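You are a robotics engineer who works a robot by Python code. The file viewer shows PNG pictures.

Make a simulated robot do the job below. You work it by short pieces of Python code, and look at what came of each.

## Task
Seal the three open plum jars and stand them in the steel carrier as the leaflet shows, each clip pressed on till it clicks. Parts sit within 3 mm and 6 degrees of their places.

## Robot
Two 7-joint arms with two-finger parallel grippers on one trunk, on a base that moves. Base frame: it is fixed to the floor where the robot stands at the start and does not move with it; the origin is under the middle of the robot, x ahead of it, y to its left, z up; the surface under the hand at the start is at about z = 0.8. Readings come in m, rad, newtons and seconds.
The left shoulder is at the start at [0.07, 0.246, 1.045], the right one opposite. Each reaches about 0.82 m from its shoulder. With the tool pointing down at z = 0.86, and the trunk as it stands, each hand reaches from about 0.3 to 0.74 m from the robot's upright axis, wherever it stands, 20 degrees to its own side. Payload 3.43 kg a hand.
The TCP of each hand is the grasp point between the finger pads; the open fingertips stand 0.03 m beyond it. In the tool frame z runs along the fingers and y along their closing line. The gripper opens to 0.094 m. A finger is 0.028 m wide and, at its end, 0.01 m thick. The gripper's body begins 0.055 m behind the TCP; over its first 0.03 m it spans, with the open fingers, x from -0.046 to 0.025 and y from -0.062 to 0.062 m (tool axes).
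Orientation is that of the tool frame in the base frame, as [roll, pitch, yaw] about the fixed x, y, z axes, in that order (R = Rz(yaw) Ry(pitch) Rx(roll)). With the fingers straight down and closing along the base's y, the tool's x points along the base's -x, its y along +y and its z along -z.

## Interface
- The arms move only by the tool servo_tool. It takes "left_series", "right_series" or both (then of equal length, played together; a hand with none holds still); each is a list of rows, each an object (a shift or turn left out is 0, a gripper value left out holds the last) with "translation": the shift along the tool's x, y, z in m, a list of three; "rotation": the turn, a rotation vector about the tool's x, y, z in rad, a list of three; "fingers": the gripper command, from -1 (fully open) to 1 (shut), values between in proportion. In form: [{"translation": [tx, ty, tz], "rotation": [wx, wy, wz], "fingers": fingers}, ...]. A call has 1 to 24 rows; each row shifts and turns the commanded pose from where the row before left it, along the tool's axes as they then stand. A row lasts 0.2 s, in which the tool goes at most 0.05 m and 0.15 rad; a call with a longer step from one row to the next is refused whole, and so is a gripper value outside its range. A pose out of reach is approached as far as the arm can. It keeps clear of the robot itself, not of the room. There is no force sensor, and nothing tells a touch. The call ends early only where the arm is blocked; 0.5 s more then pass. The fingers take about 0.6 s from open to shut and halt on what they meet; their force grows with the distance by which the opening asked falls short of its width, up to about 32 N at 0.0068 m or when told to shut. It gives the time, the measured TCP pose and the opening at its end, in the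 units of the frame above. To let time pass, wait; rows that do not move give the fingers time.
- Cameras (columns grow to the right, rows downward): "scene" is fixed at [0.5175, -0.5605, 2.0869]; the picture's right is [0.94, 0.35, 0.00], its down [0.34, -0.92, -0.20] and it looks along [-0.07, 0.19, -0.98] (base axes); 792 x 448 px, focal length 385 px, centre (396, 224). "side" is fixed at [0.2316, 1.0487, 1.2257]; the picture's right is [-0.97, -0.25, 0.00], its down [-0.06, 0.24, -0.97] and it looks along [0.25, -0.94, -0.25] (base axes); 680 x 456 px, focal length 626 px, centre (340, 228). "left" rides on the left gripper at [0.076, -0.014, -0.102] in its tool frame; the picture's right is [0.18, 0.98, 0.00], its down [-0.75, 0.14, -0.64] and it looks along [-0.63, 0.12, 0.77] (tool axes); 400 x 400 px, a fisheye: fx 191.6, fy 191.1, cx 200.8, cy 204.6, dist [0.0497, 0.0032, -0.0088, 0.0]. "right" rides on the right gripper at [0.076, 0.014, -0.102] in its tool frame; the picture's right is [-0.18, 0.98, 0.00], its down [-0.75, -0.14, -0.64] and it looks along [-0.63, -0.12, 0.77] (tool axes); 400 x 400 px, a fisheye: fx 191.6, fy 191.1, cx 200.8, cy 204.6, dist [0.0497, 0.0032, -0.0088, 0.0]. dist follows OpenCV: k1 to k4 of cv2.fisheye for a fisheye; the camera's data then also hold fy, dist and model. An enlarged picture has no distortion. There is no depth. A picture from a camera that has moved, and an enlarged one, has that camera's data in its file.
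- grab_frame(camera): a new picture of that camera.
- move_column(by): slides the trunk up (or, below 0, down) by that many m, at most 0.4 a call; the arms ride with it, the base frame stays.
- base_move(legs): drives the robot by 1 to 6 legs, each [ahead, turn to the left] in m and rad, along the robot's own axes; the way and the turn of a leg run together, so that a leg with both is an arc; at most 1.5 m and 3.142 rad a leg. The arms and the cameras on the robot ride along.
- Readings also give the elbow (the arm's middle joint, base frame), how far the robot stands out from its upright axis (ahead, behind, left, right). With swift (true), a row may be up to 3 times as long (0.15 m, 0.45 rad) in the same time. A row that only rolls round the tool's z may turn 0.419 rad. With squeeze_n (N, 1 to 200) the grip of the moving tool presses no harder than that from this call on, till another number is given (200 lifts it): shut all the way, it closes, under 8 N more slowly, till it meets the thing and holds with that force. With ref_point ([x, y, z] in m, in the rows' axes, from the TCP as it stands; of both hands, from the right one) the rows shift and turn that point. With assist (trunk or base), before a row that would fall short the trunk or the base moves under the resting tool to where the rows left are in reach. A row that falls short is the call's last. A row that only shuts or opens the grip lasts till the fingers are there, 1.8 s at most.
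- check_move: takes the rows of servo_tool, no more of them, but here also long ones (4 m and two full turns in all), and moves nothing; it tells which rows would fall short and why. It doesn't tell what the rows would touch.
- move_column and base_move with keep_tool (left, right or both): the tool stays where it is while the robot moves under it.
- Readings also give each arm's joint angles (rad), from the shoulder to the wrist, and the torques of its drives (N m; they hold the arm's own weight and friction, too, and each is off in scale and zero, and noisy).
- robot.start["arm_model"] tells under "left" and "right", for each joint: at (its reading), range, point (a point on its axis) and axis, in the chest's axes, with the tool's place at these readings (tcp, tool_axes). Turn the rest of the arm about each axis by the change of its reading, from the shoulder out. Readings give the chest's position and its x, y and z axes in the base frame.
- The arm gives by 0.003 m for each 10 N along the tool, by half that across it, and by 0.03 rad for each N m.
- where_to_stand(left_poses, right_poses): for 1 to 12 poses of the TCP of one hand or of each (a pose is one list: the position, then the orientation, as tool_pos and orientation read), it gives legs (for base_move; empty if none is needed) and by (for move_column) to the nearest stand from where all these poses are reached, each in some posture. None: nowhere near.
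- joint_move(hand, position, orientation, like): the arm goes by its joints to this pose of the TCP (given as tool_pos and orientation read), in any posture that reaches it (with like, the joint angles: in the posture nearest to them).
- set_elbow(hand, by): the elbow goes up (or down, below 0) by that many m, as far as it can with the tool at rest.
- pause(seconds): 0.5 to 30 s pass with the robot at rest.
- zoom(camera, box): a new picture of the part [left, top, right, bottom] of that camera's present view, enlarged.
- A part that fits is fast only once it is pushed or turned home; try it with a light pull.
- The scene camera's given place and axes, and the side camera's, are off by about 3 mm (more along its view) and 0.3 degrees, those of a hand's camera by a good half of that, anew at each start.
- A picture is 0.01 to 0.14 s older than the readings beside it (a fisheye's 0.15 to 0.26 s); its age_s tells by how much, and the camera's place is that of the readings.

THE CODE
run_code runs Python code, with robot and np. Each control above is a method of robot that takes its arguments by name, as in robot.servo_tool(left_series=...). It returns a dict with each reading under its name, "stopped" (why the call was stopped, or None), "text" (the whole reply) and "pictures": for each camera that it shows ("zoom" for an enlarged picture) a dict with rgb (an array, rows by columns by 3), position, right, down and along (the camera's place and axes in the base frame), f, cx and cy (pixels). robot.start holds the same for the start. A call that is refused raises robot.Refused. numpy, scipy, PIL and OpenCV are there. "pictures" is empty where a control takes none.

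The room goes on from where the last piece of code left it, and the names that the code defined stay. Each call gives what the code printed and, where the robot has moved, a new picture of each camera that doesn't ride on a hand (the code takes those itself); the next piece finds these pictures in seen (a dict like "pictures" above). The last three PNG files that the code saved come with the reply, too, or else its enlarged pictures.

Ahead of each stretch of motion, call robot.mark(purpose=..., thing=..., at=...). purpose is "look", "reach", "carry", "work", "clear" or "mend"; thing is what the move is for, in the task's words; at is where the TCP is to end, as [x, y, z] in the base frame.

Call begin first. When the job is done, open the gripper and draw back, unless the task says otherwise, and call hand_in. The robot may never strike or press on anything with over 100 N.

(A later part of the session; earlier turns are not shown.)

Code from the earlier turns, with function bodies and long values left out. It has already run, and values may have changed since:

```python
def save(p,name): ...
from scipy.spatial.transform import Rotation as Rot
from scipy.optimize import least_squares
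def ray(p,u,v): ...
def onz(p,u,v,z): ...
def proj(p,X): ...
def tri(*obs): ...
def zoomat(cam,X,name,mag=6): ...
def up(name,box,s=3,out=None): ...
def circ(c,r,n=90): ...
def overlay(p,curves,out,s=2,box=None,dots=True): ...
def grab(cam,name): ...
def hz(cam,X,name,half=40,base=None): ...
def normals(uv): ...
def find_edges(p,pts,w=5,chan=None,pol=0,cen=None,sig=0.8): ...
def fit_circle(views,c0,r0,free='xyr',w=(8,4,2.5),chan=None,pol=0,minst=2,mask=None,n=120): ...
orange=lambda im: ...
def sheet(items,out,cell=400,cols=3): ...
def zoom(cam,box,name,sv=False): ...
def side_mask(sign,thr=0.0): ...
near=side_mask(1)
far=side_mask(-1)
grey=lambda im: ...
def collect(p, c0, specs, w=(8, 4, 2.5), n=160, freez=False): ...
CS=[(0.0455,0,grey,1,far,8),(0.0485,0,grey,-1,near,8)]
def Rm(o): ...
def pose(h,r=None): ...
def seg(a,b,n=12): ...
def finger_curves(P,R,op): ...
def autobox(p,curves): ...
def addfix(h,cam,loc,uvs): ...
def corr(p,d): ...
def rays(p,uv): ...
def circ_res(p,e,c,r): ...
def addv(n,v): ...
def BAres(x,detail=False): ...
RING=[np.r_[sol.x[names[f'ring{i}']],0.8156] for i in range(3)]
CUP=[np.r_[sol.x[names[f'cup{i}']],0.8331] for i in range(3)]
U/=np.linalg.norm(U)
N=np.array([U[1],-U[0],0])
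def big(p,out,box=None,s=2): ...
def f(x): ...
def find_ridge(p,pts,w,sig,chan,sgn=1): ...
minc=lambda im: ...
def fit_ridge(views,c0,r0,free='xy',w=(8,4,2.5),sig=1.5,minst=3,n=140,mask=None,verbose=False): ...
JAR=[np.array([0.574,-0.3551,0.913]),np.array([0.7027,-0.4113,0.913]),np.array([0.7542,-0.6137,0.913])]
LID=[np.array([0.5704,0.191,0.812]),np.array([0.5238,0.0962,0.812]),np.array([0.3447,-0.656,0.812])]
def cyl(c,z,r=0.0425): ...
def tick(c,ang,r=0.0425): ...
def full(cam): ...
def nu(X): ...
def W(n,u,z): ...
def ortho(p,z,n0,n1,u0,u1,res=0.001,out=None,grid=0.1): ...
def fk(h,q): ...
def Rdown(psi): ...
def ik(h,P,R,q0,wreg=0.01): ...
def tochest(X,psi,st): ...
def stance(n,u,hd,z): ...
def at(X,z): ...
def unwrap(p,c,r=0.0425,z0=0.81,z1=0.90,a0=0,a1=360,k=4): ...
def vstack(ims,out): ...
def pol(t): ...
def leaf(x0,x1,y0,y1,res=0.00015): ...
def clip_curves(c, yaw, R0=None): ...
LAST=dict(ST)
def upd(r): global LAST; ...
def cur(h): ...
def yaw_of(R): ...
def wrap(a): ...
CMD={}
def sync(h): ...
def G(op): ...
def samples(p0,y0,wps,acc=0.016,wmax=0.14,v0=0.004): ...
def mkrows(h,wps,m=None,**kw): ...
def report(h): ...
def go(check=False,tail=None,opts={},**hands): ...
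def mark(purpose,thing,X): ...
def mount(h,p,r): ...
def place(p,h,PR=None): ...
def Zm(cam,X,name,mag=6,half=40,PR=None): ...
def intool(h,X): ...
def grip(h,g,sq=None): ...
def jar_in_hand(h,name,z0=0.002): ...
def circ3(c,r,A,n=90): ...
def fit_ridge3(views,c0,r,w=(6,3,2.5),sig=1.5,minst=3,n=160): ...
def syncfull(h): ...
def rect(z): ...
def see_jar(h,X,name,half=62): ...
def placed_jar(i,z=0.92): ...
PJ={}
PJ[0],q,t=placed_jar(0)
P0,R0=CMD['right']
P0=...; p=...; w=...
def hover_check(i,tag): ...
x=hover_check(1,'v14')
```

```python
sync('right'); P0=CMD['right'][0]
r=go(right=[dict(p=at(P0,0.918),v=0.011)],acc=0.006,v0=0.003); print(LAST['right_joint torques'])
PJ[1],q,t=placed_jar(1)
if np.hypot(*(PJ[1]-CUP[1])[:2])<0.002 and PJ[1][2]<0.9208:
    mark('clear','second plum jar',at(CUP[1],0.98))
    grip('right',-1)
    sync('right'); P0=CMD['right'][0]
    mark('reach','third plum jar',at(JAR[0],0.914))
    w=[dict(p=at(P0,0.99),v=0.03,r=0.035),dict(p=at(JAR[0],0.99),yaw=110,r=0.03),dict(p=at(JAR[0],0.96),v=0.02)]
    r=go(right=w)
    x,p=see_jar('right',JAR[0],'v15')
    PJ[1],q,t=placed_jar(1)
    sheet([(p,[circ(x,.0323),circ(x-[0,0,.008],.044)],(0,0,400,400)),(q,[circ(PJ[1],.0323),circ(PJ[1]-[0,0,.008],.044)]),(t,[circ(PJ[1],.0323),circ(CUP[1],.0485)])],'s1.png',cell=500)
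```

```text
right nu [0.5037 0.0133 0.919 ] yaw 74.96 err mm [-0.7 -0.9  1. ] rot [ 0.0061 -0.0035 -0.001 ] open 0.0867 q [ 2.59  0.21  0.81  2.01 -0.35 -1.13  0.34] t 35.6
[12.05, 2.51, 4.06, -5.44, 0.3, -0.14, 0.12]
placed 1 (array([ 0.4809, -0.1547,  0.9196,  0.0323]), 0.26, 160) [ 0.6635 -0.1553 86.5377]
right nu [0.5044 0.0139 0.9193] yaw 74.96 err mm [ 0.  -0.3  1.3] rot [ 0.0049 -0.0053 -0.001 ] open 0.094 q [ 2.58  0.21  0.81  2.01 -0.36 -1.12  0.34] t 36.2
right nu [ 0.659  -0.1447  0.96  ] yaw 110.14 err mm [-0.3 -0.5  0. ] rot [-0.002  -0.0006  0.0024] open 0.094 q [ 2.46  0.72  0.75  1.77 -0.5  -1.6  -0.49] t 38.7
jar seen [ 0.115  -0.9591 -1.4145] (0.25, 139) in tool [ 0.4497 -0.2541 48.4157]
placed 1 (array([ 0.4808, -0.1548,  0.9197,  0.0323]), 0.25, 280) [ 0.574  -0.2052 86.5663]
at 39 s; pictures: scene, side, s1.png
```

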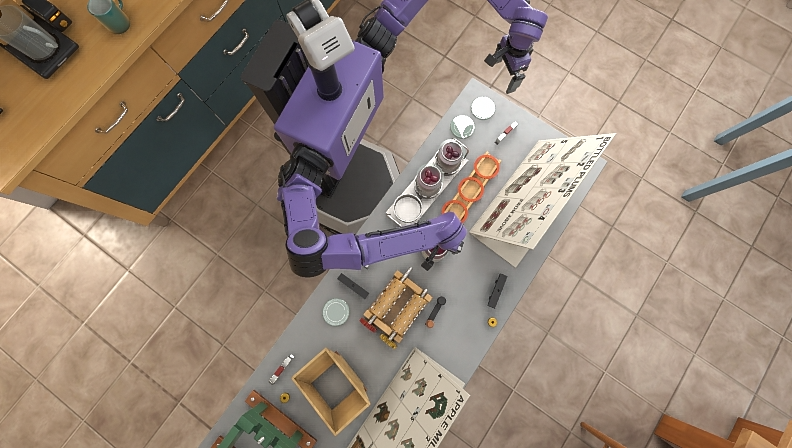

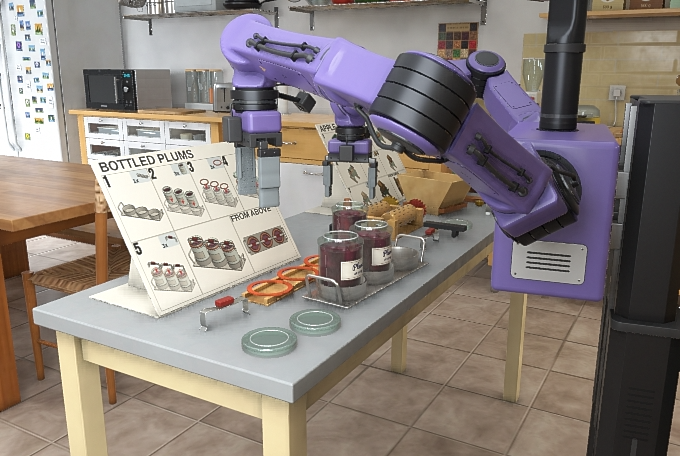

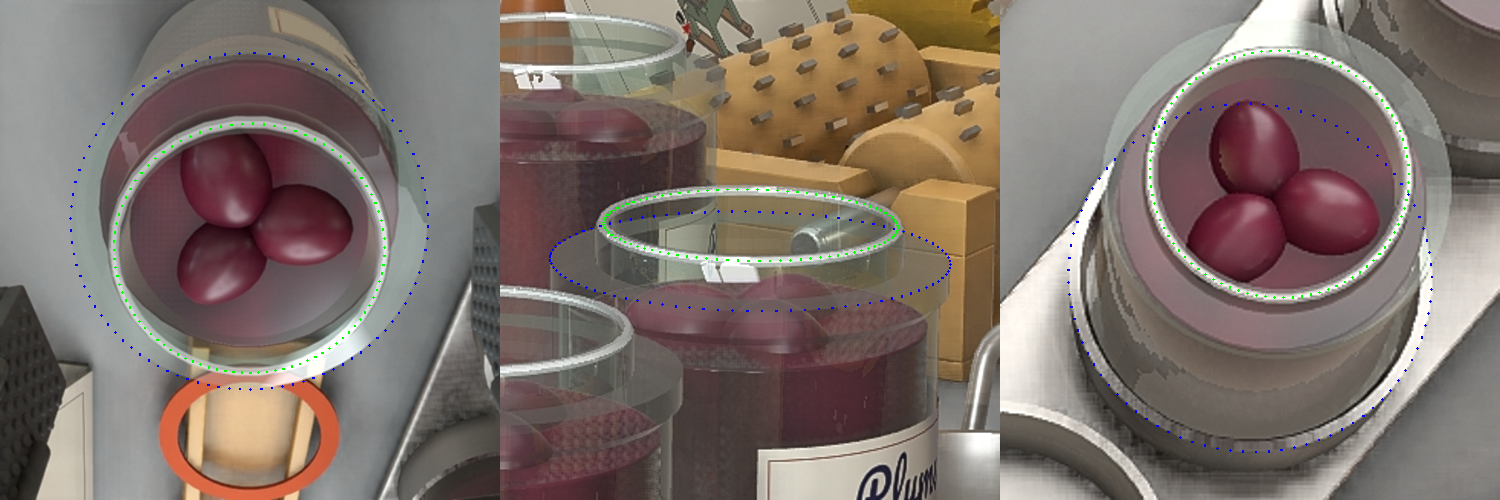

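```python
sync('right')
r=go(right=[dict(p=at(x,0.945),yaw=110,v=0.02,r=0.01),dict(p=at(x,0.914),v=0.015)],acc=0.008)
x,p=jar_in_hand('right','v16',0.002)
if np.abs(intool('right',x)[:2]).max()<0.0025:
    grip('right',1); x,p=jar_in_hand('right','v17',0.002)
    mark('carry','third plum jar',at(CUP[2],0.92))
    sync('right'); P0=CMD['right'][0]
    w=[dict(p=at(P0,1.0),v=0.03,r=0.04),dict(p=at(CUP[2],1.0),yaw=73.5,v=0.03,r=0.025),dict(p=at(CUP[2],0.962),yaw=72.5,v=0.02)]
    r=go(right=w,acc=0.01)
    x=hover_check(2,'v18')
```

```text
right nu [ 0.6588 -0.1438  0.9124] yaw 110.08 err mm [-0.7  1.4 -1.6] rot [-0.002  -0.0006  0.0014] open 0.094 q [ 2.36  0.74  0.74  1.81 -0.63 -1.49 -0.49] t 40.2
jar rim in tool [-0.3353  0.8654  1.162 ] (0.23, 137)
right nu [ 0.6584 -0.1439  0.9121] yaw 110.08 err mm [-1.1  1.3 -1.9] rot [ 0.002  -0.0026  0.0014] open 0.087 q [ 2.36  0.75  0.74  1.81 -0.63 -1.49 -0.5 ] t 41.1
jar rim in tool [-0.2387  0.0299 -0.9715] (0.26, 137)
right nu [ 0.506  -0.0952  0.9634] yaw 72.32 err mm [ 1.6 -1.3  1.4] rot [ 0.0044 -0.0041 -0.0031] open 0.087 q [ 2.68  0.7   0.81  2.24 -0.46 -1.45  0.5 ] t 44.0
jar rim in tool [-0.287   0.1019 -0.9975] (0.24, 139)
jar-cup [  1.6101  -0.9592 131.2992]
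tilt [0.0052 0.0048] 0.22 159
fixed cams [  2.1811  -0.8829 131.9177] [0.0076 0.    ] (0.24, 161)
at 44 s; pictures: scene, side, s1.png, s2.png
```

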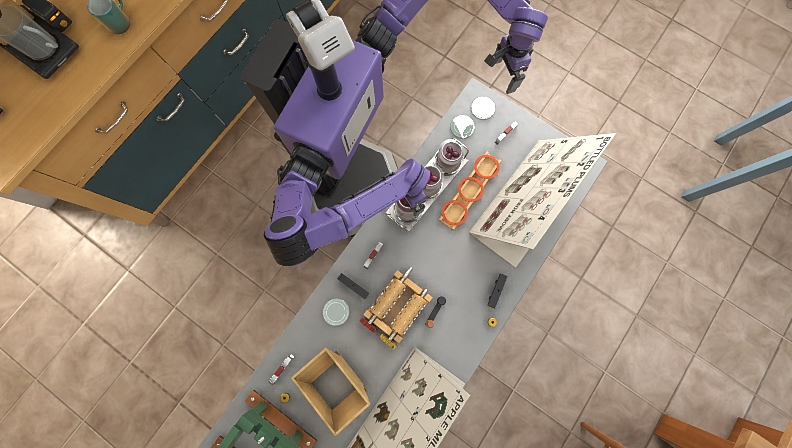

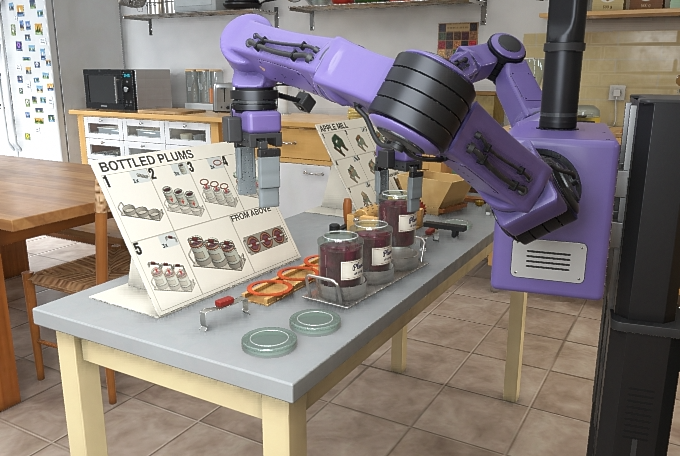

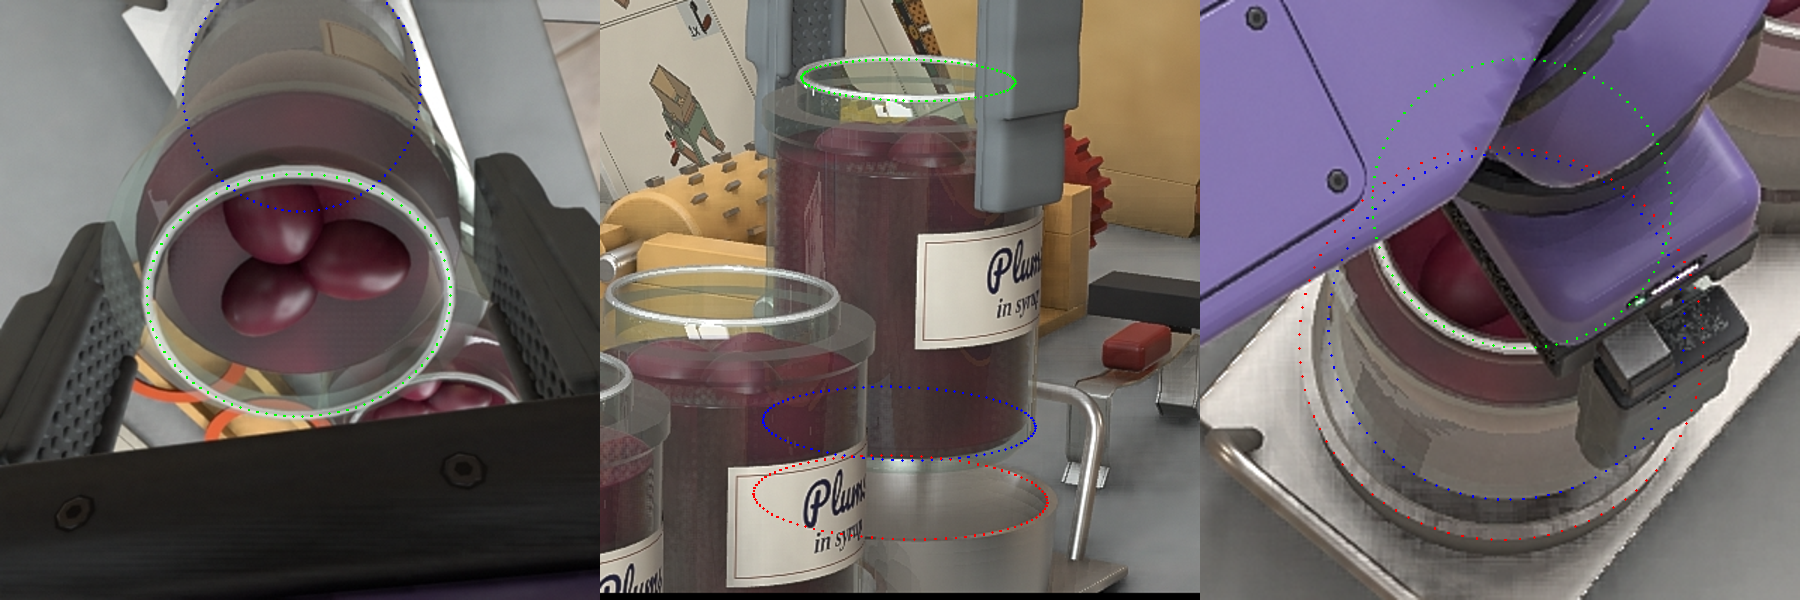

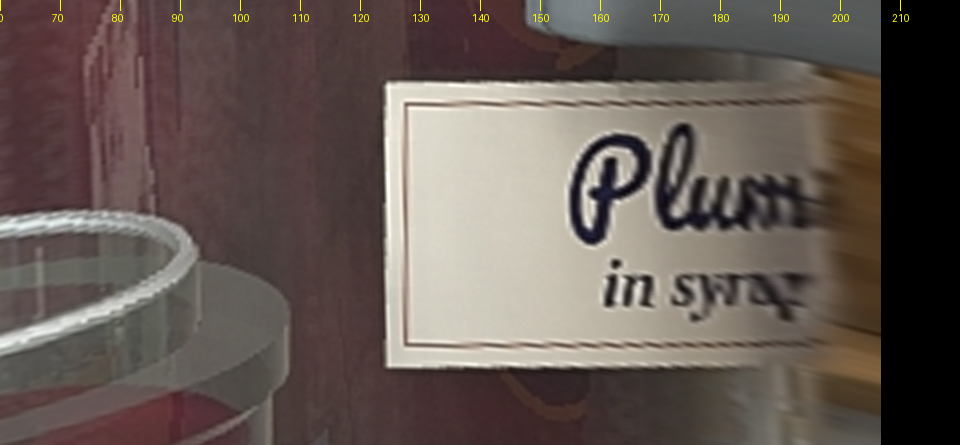

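```python
sync('right'); P0=CMD['right'][0]; tg=P0+N*(-0.0016)+U*0.0004
r=go(right=[dict(p=at(tg,0.95),v=0.011,r=0.005),dict(p=at(tg,0.9165),v=0.011)],acc=0.006,v0=0.003); print(LAST['right_joint torques'])
PJ[2],q,t=placed_jar(2)
# geometry of the ring rack, for the next step
p=Zm('side',RING[0]-[0,0,0.004],'t1',7); 
overlay(p,[circ(RING[0],.0438),circ(RING[0]-[0,0,.003],.0438),circ(RING[0],.0348)],'s1.png',s=2.2)
ortho(Zm('scene',RING[1],'t2',3.2),0.8126,0.55,0.74,-0.08,0.27,0.00025,'s2.png',grid=0.02)
```

```text
right nu [ 0.5057 -0.0942  0.9188] yaw 72.44 err mm [1.4 0.6 2.3] rot [ 0.0018 -0.0059  0.002 ] open 0.087 q [ 2.59  0.69  0.78  2.28 -0.62 -1.33  0.51] t 45.6
[9.51, -2.12, 4.04, -2.59, 0.44, -0.01, 0.09]
placed 2 (array([ 0.4462, -0.257 ,  0.9196,  0.0323]), 0.49, 140) [ 1.9155 -0.2434 86.4946]
at 46 s; pictures: scene, side, s1.png, s2.png
```

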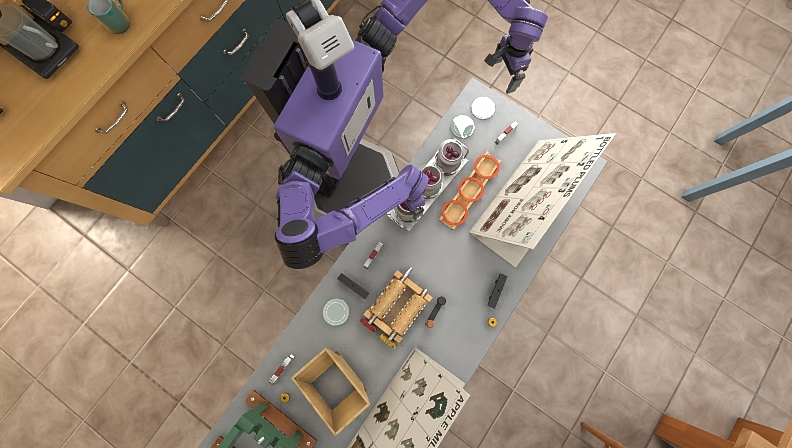

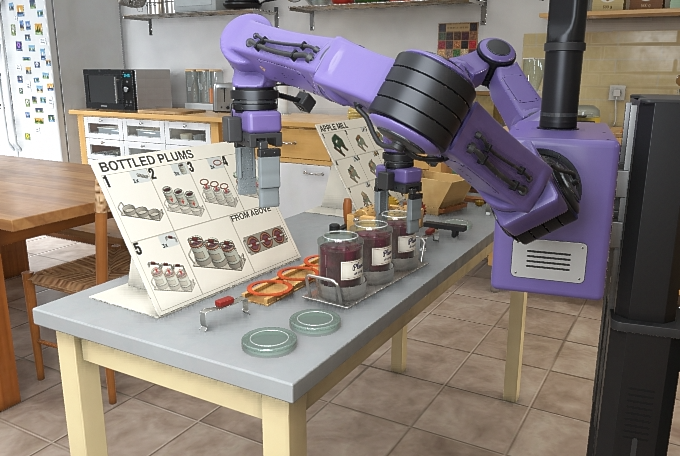

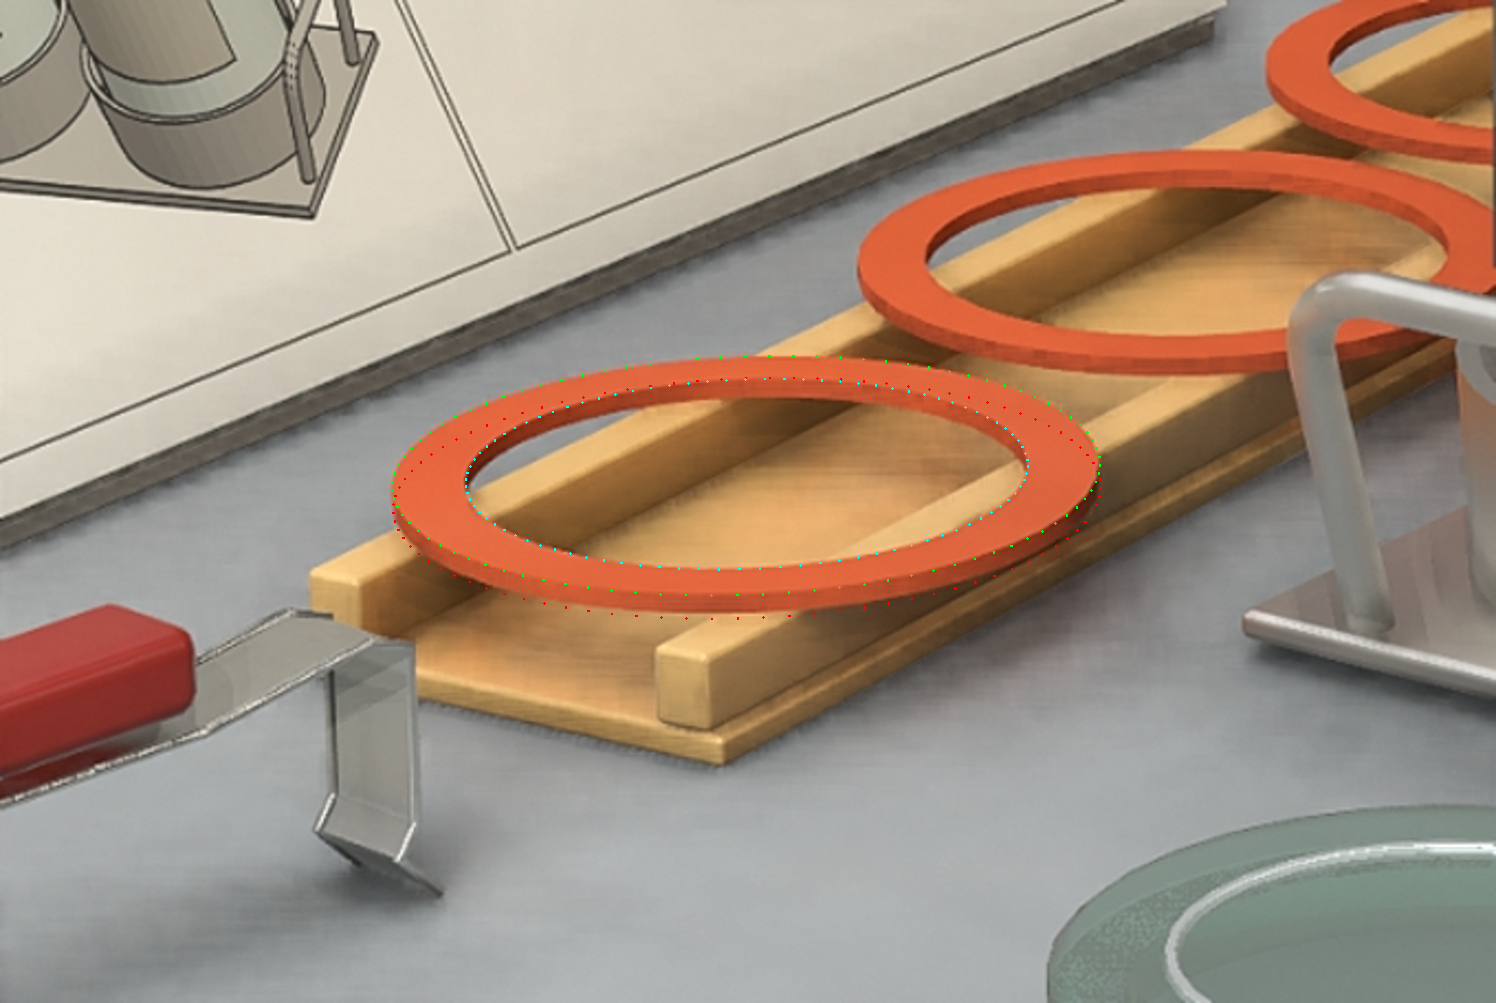

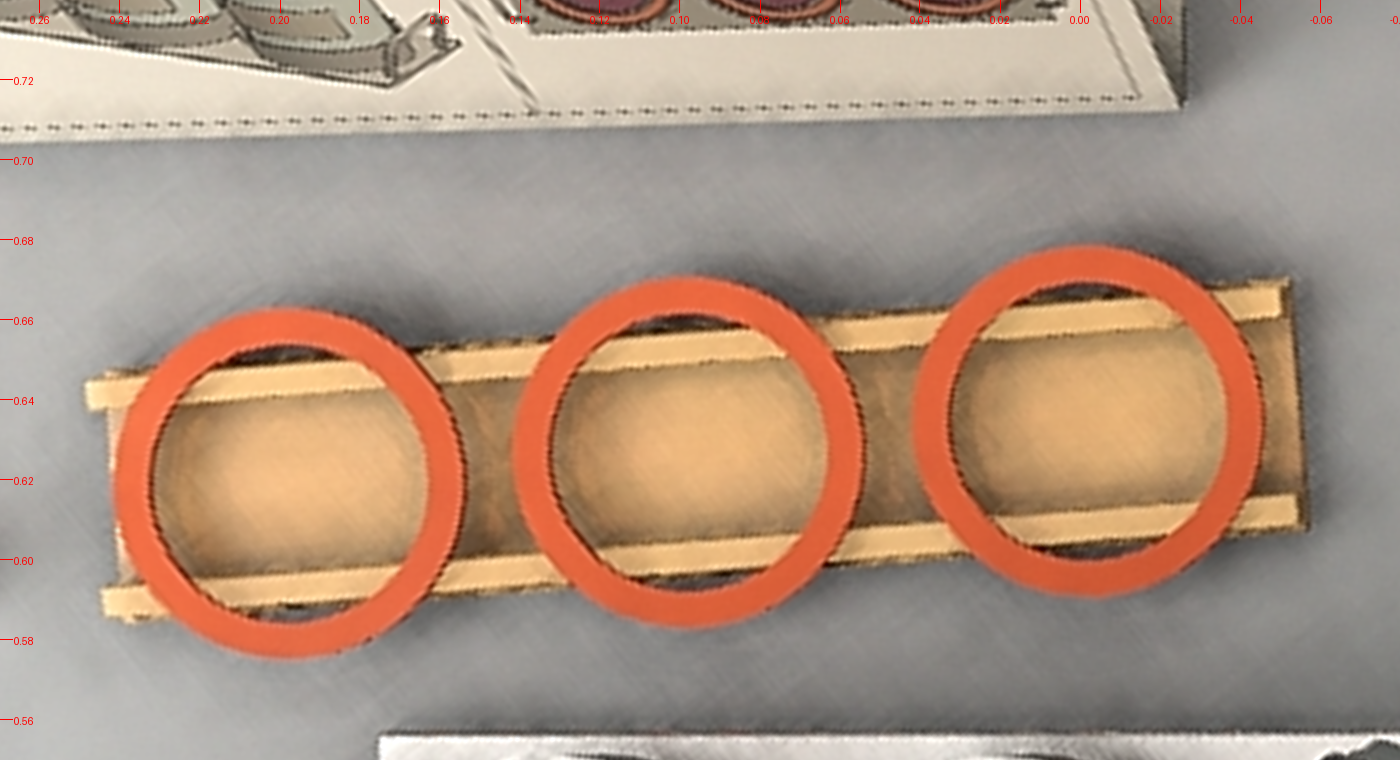

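```python
q=Zm('side',PJ[2],'t2',6); t=Zm('scene',PJ[2]-[0,0,.04],'t3',6)
xx=fit_ridge3([q,t],PJ[2],0.0323,minst=8); print(nu(xx[0][:3]-CUP[2])*1e3,xx[0][3:],xx[1:])
x,p=jar_in_hand('right','v19',-0.001); print(nu(x-CUP[2])*1e3,fit_ridge3([p],x,0.0323,sig=2))
cc=collect(t,CUP[2],[CS[1]],w=(4,3)); print('cup3 in scene',nu(cc[0]-CUP[2])*1e3,cc[2])
s_=Zm('side',at(CUP[2],0.86),'t1',6)
sheet([(t,[circ(PJ[2],.0323),circ(at(PJ[2],.833),.042),circ(CUP[2],.0485)]),(s_,[circ(at(PJ[2],.89),.042),circ(at(PJ[2],.833),.042),circ(CUP[2],.0485)])],'s1.png',cell=800)
```

```text
[ 1.855  -0.1969 86.5048] [ 0.0037 -0.0016] (0.25, 160)
jar rim in tool [-0.3357  0.0799 -0.9237] (0.25, 140)
[ 1.4051  0.0591 86.6251] (array([ 0.4458, -0.2566,  0.9198,  0.0026,  0.0043]), 0.24, 160)
cup3 in scene [0.0547 0.0304 0.    ] 0.04076778488828904
at 46 s; pictures: s1.png
```

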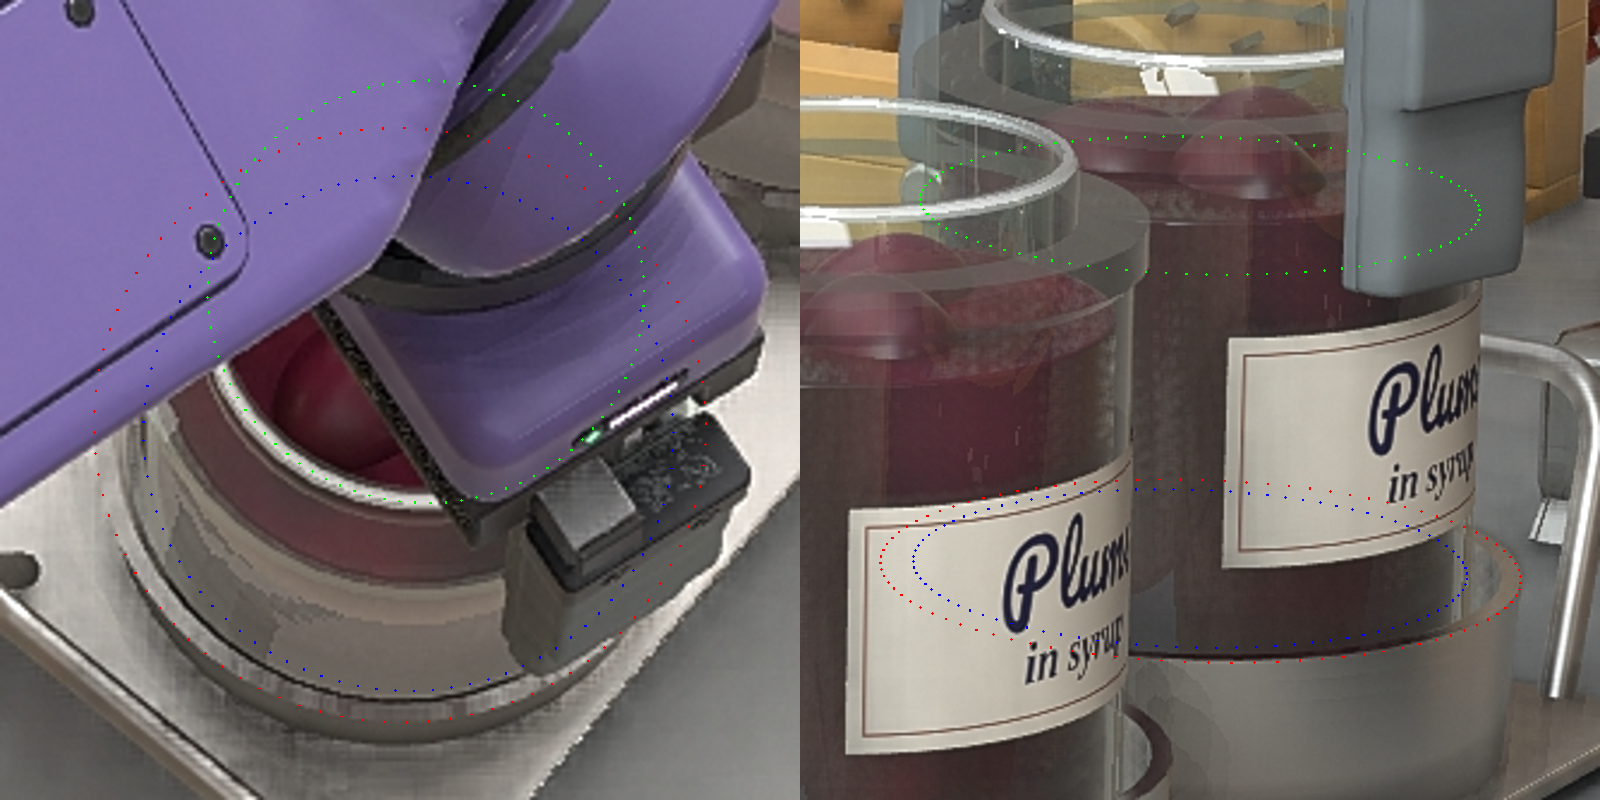

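```python
mark('clear','third plum jar',at(CUP[2],0.98))
grip('right',-1)
sync('right'); sync('left'); P0=CMD['right'][0]
mark('reach','first rubber ring',at(RING[0],0.841))
wr=[dict(p=at(P0,0.99),v=0.03,r=0.035),dict(p=at(LID[2],0.98),yaw=60,r=0.06),dict(p=at(LID[2],0.885),v=0.03)]
wl=[dict(p=at(RING[0],0.99),yaw=94,r=0.05),dict(p=at(RING[0],0.872),v=0.025)]
go(check=True,right=wr,left=wl)
r=go(right=wr,left=wl)
def see_ring(h,X,name,half=80,w=(12,6,3)):
    p=Zm(h,X,name,half=half); c,out,m=collect(p,X,[(0.0438,0,orange,-1,far,6),(0.0348,0,orange,1,near,6)],w=w,freez=True)
    print('ring seen',nu(c-X)*1e3,m,[len(o) for o in out],'in tool',intool(h,c)*1e3); return c,p
c,p=see_ring('left',RING[0],'v20')
for i in range(3): PJ[i],q,t=placed_jar(i)
sheet([(p,[circ(c,.0438),circ(c,.0348)],(0,0,400,400))],'s1.png',cell=700)
```

```text
right nu [ 0.5054 -0.0962  0.9159] yaw 72.44 err mm [ 1.  -1.5 -0.6] rot [-0.      0.0033  0.002 ] open 0.0939 q [ 2.58  0.68  0.77  2.28 -0.62 -1.32  0.51] t 46.2
16 rows
every row is in reach
right nu [ 0.5413 -0.5021  0.8836] yaw 59.89 err mm [-1.8  2.1 -1.4] rot [ 0.0046 -0.0014 -0.0019] open 0.0939 q [ 2.19  2.09  1.25  2.05 -0.78 -2.45  0.14] t 49.9
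left nu [0.6194 0.1961 0.873 ] yaw 94.1 err mm [ 0.2 -0.7  1. ] rot [-0.0032  0.0036  0.0017] open 0.0941 q [ 1.94  0.48  1.12  1.51  1.46  1.59 -1.31] t 49.9
ring seen [-1.798   0.1576 -1.2567] 0.0399504120356679 [111, 56] in tool [-1.1835  1.7421 58.6572]
placed 0 (array([ 0.5182, -0.053 ,  0.9196,  0.0323]), 0.47, 273) [ 1.9763  0.2276 86.4513]
placed 1 (array([ 0.4808, -0.1547,  0.9196,  0.0323]), 0.25, 280) [ 0.581  -0.1885 86.5204]
placed 2 (array([ 0.4456, -0.2568,  0.9196,  0.0323]), 0.25, 278) [ 1.2823 -0.2561 86.5346]
at 50 s; pictures: scene, side, s1.png
```

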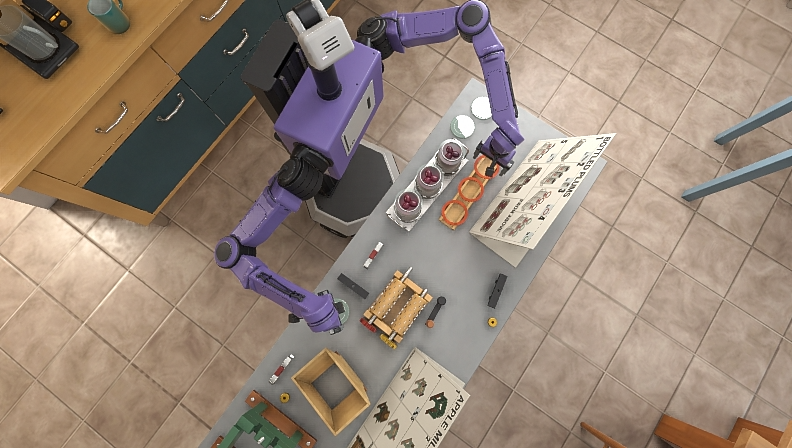

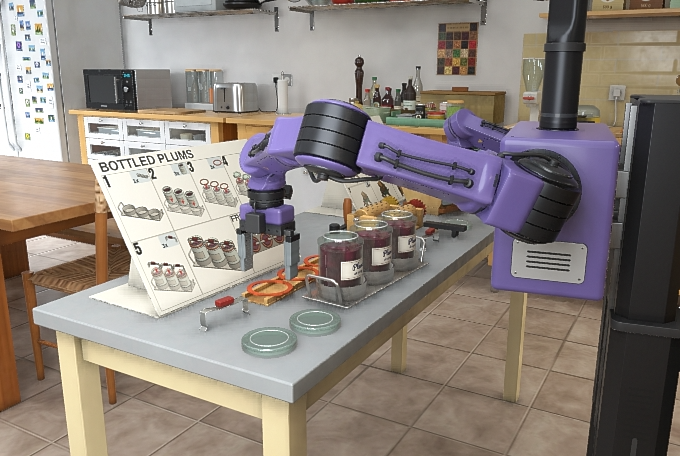

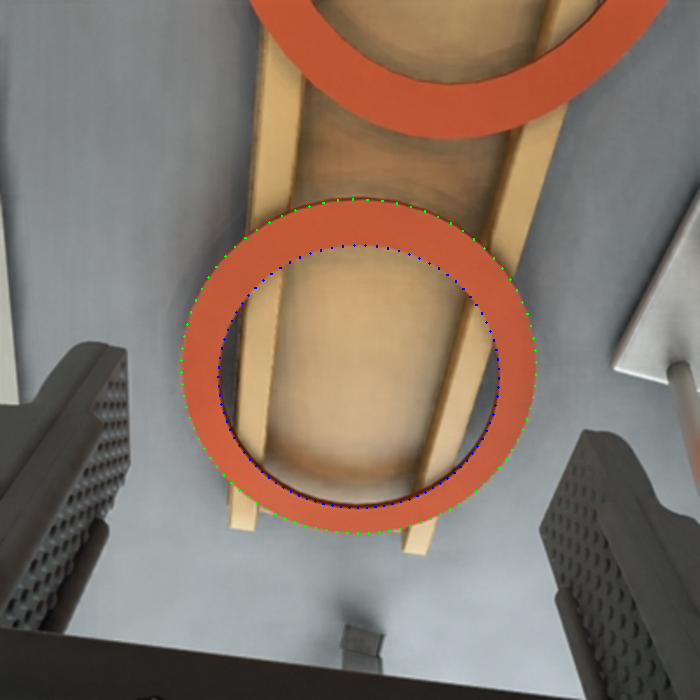

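```python
P,R=cur('left')
q=Zm('side',P-[0,0,0.035],'t1',6)
p=Zm('left',P+R@[0,0,0.03],'t2',half=85)
sheet([(q,finger_curves(P,R,0.094)+[circ(RING[0],.0438)]),(p,finger_curves(P,R,0.095),(0,0,400,400))],'s1.png',cell=900)
print(LAST['right_elbow'],nu(np.array(LAST['right_elbow'])),nu(np.array(LAST['left_elbow'])))
def fkworld(h):
    p,r,_,_=fk(h,np.array(LAST[h+'_joint angles'])); C=np.array(LAST['chest axes']).T; return np.array(LAST['chest position'])+C@p,C@r
print(nu(fkworld('left')[0]),nu(P))
```

```text
[0.0286, -0.5927, 0.9684] [ 0.2239 -0.5495  0.9684] [0.345  0.3774 1.1326]
[0.6192 0.1968 0.8741] [0.6194 0.1961 0.873 ]
at 50 s; pictures: s1.png
```

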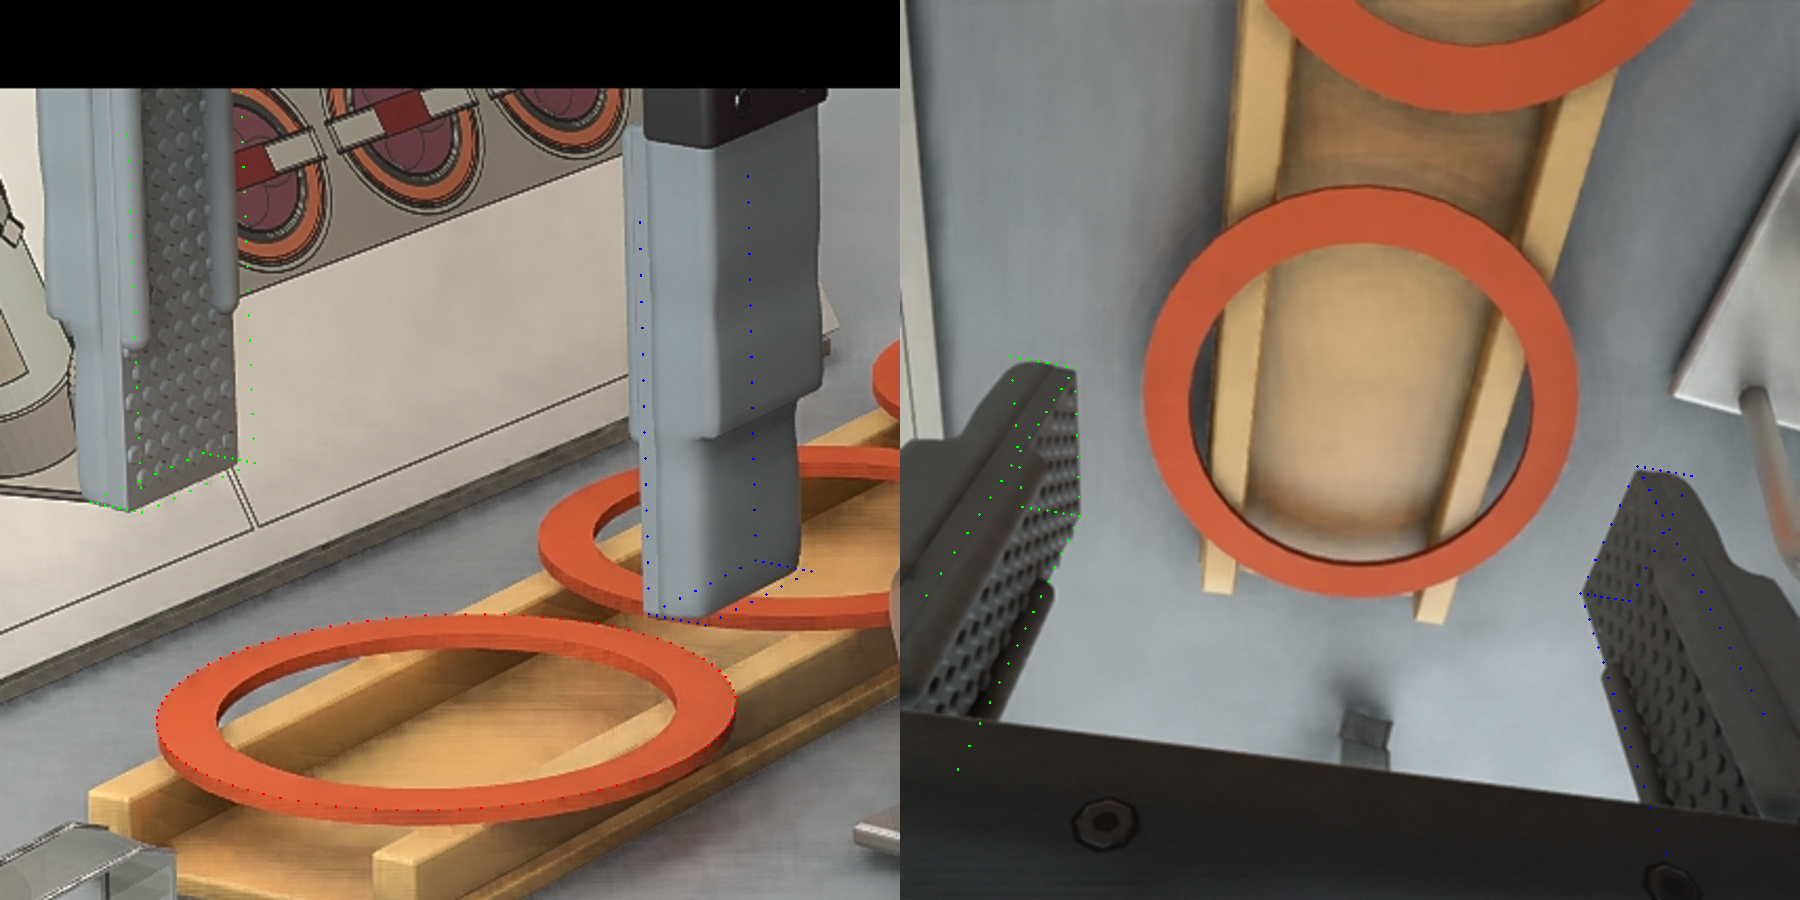

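```python
sync('left')
r=go(left=[dict(p=at(c,c[2]+0.047),yaw=94,v=0.012,r=0.005),dict(p=at(c,c[2]+0.0253),v=0.012)],acc=0.007,v0=0.003)
c,p=see_ring('left',c,'v21',half=90)
P,R=cur('left'); q=Zm('side',c,'t1',6)
sheet([(p,[circ(c,.0438),circ(c,.0348)],(0,0,400,400)),(q,[circ(RING[0],.0438)])],'s1.png',cell=800)
```

```text
left nu [0.6184 0.1972 0.8392] yaw 94.15 err mm [ 0.9  0.3 -0.4] rot [-0.0061  0.0044  0.0027] open 0.0941 q [ 1.89  0.48  1.1   1.52  1.44  1.52 -1.26] t 51.3
ring seen [ 1.4047  0.5712 -0.5926] 0.030686527290687562 [112, 56] in tool [-0.404  -0.5623 25.4457]
at 51 s; pictures: scene, side, s1.png
```

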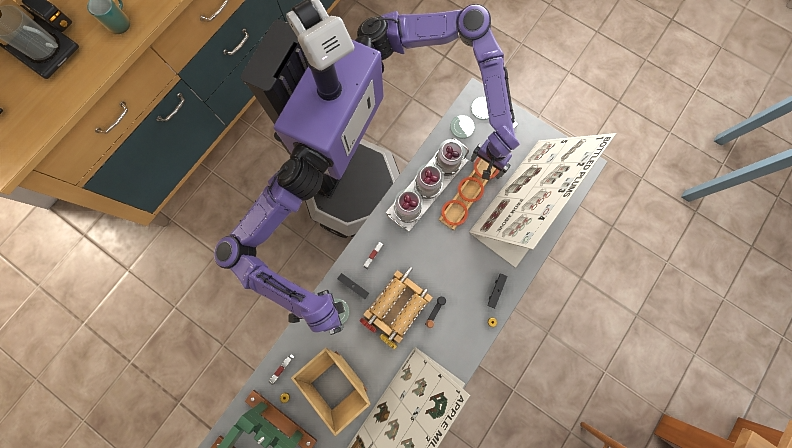

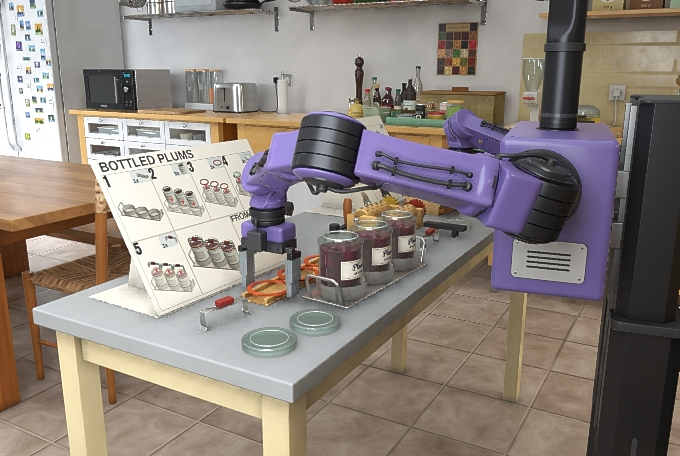

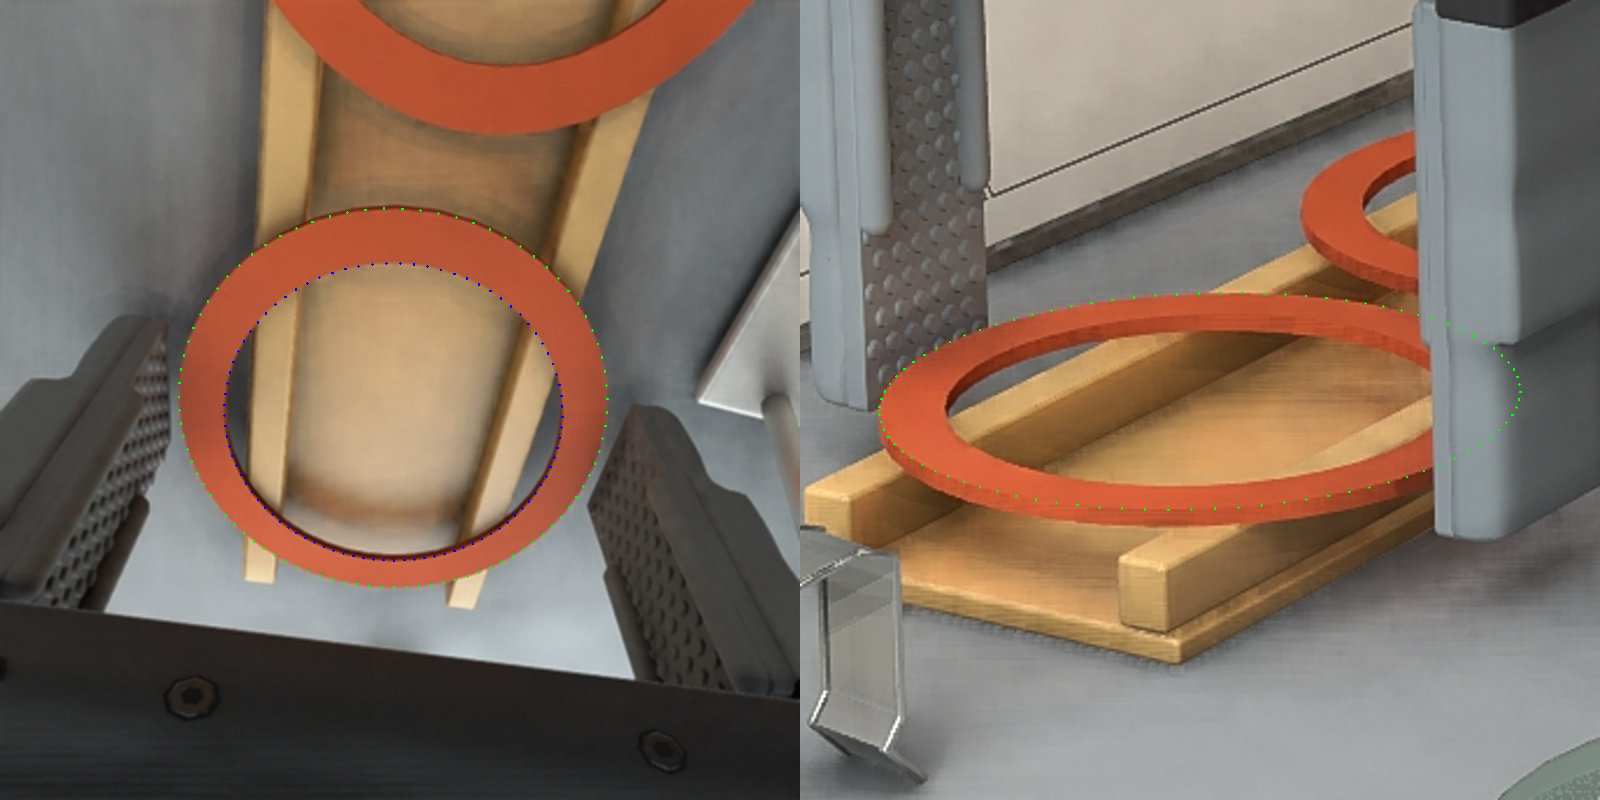

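```python
grip('left',1,8)
c,p=see_ring('left',c,'v22',half=90)
RH=intool('left',c)
mark('carry','first rubber ring',at(PJ[0],0.94))
sync('left'); P0=CMD['left'][0]
if 0.083<LAST['left_opening']<0.09:
    w=[dict(p=at(P0,0.985),v=0.035,r=0.028),dict(p=at(PJ[0],0.985),yaw=92,v=0.035,r=0.02),dict(p=at(PJ[0],0.957),yaw=92,v=0.015)]
    r=go(left=w,acc=0.012)
    P,R=cur('left'); c,p=see_ring('left',P+R@RH,'v23',half=90)
    x=fit_ridge([p],PJ[0],0.0323,'xyz',sig=2,w=(10,5,3)); print(x,'jar-ring',nu(x[0][:3]-c)*1e3, 'jar vs known',nu(x[0][:3]-PJ[0])*1e3)
    q=Zm('side',c,'t1',6)
    sheet([(p,[circ(c,.0438),circ(c,.0348),circ(x[0][:3],.0323)],(0,0,400,400)),(q,[circ(c,.0438),circ(PJ[0],.0323)])],'s1.png',cell=800)
```

```text
left nu [0.6183 0.1966 0.8389] yaw 94.21 err mm [ 0.8 -0.3 -0.7] rot [-0.0009 -0.0035  0.0037] open 0.0876 q [ 1.89  0.48  1.1   1.53  1.43  1.52 -1.26] t 52.1
ring seen [-0.6779 -0.6633  1.0963] 0.24048891392086486 [112, 56] in tool [-0.1748  0.1562 24.0526]
left nu [0.5044 0.1236 0.9577] yaw 91.75 err mm [-1.9  1.4  0.7] rot [-0.0043  0.003  -0.0044] open 0.0872 q [ 2.17  0.57  1.25  1.95  1.53  1.7  -1.06] t 54.9
ring seen [-0.1241  0.1592 -0.3803] 0.24737286973708406 [112, 55] in tool [-0.3396  0.2747 24.4323]
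(array([ 0.5172, -0.051 ,  0.9165,  0.0323]), 0.57, 101) jar-ring [  0.6736  -0.0496 -16.7861] jar vs known [-1.5932  1.5775 -3.0705]
at 55 s; pictures: scene, side, s1.png
```

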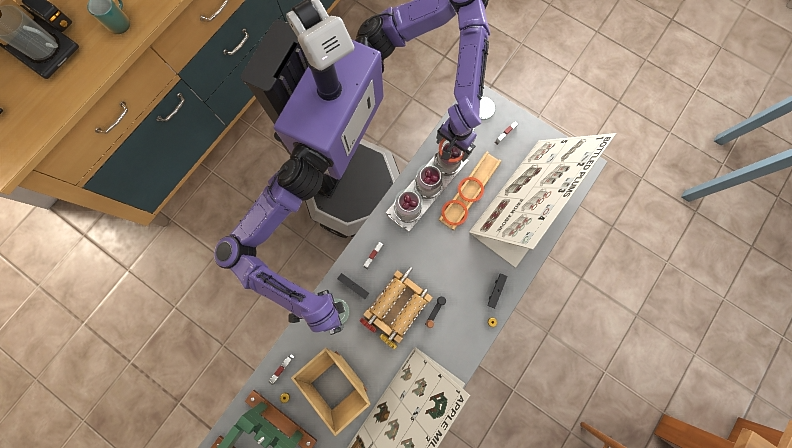

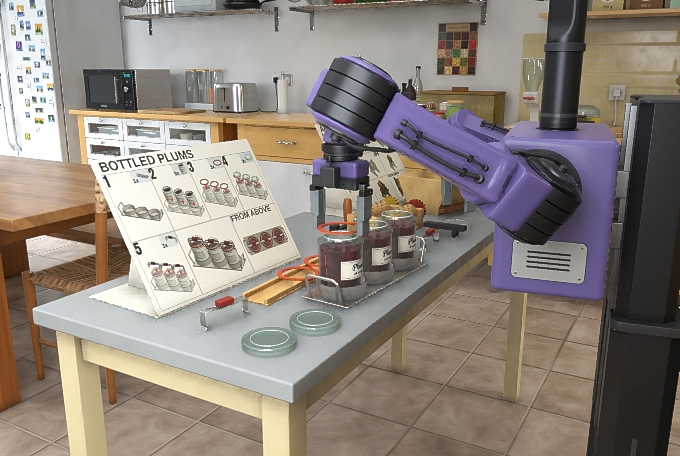

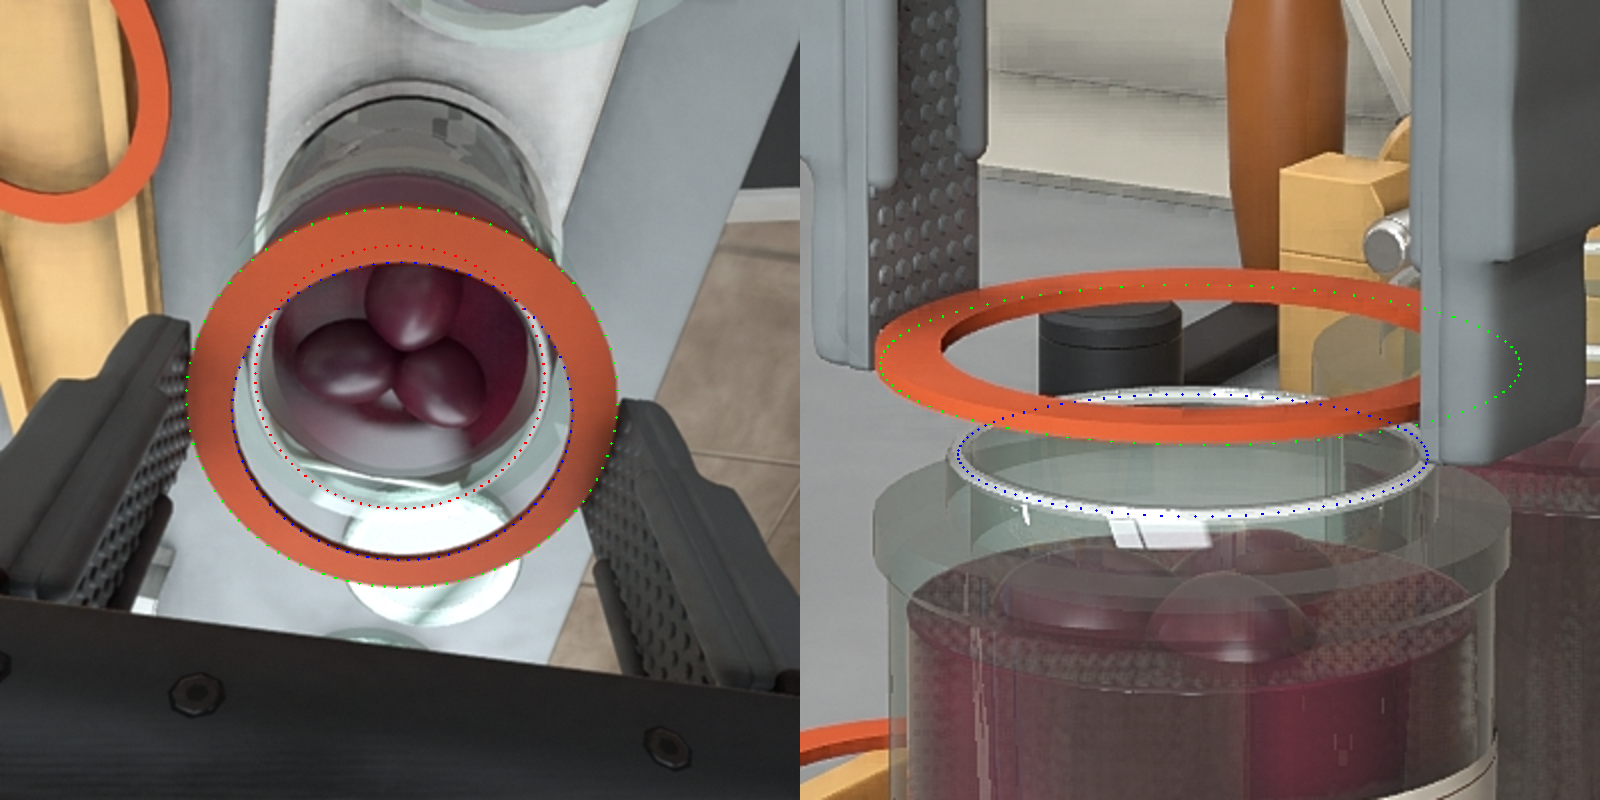

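```python
def fit_model(views,c0,specs,w=(10,5,3),n=160,tilt=True,tprior=0.05):
    x=np.r_[c0,0,0]
    def mk(x,r,dz):
        A=Rot.from_rotvec([x[3],x[4],0]).as_matrix(); return circ3(x[:3]+A[:,2]*dz,r,A,n)
    for ww in w:
        E=[]
        for p in views:
            for r,dz,chan,pol,mask,minst in specs:
                pts=mk(x,r,dz); cc=x[:3]+[0,0,dz]; e,nn,st,ok=find_edges(p,pts,ww,chan,pol,cen=cc); ok&=st>minst
                if mask is not None: ok&=mask(p,pts,np.r_[cc,r])
                E.append((p,r,dz,e,nn,ok))
        res=lambda x: np.concatenate([((proj(p,mk(x,r,dz))-e)*nn).sum(1)[ok] for p,r,dz,e,nn,ok in E]+[x[3:]/(tprior if tilt else 1e-4)])
        s=least_squares(res,x,loss='cauchy',f_scale=0.6,x_scale=[.001]*3+[.02]*2); x=s.x
    return x,round(float(np.median(abs(s.fun))),2),len(s.fun)
RSP=[(0.0438,0,orange,-1,side_mask(-1,0.05),6),(0.0348,0,orange,1,side_mask(1,0.05),6)]
def ring_fixed(c,i,tag='ring'):
    q=Zm('side',c,'t1',6); t=Zm('scene',c,'t3',6)
    x,m,n=fit_model([q,t],c,RSP,w=(14,7,3)); print(tag,'fixed cams: minus jar',nu(x[:3]-PJ[i])*1e3,'z',x[2],'tilt',x[3:],m,n)
    A=Rot.from_rotvec([x[3],x[4],0]).as_matrix()
    sheet([(v,[circ3(x[:3],.0438,A),circ3(x[:3],.0348,A),circ(PJ[i],.0323)]) for v in(q,t)],'s1.png',cell=700); return x
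xr=ring_fixed(c,0)
xh=fit_model([p],c,RSP); print('hand',xh,nu(xh[0][:3]-PJ[0])*1e3)
```

```text
ring fixed cams: minus jar [-1.0813  1.2322 16.0141] z 0.9355653160939985 tilt [0.0014 0.0052] 0.02 190
hand (array([ 0.5166, -0.0507,  0.9333, -0.0007,  0.0068]), 0.03, 158) [-2.1938  1.6077 13.7859]
at 55 s; pictures: s1.png
```

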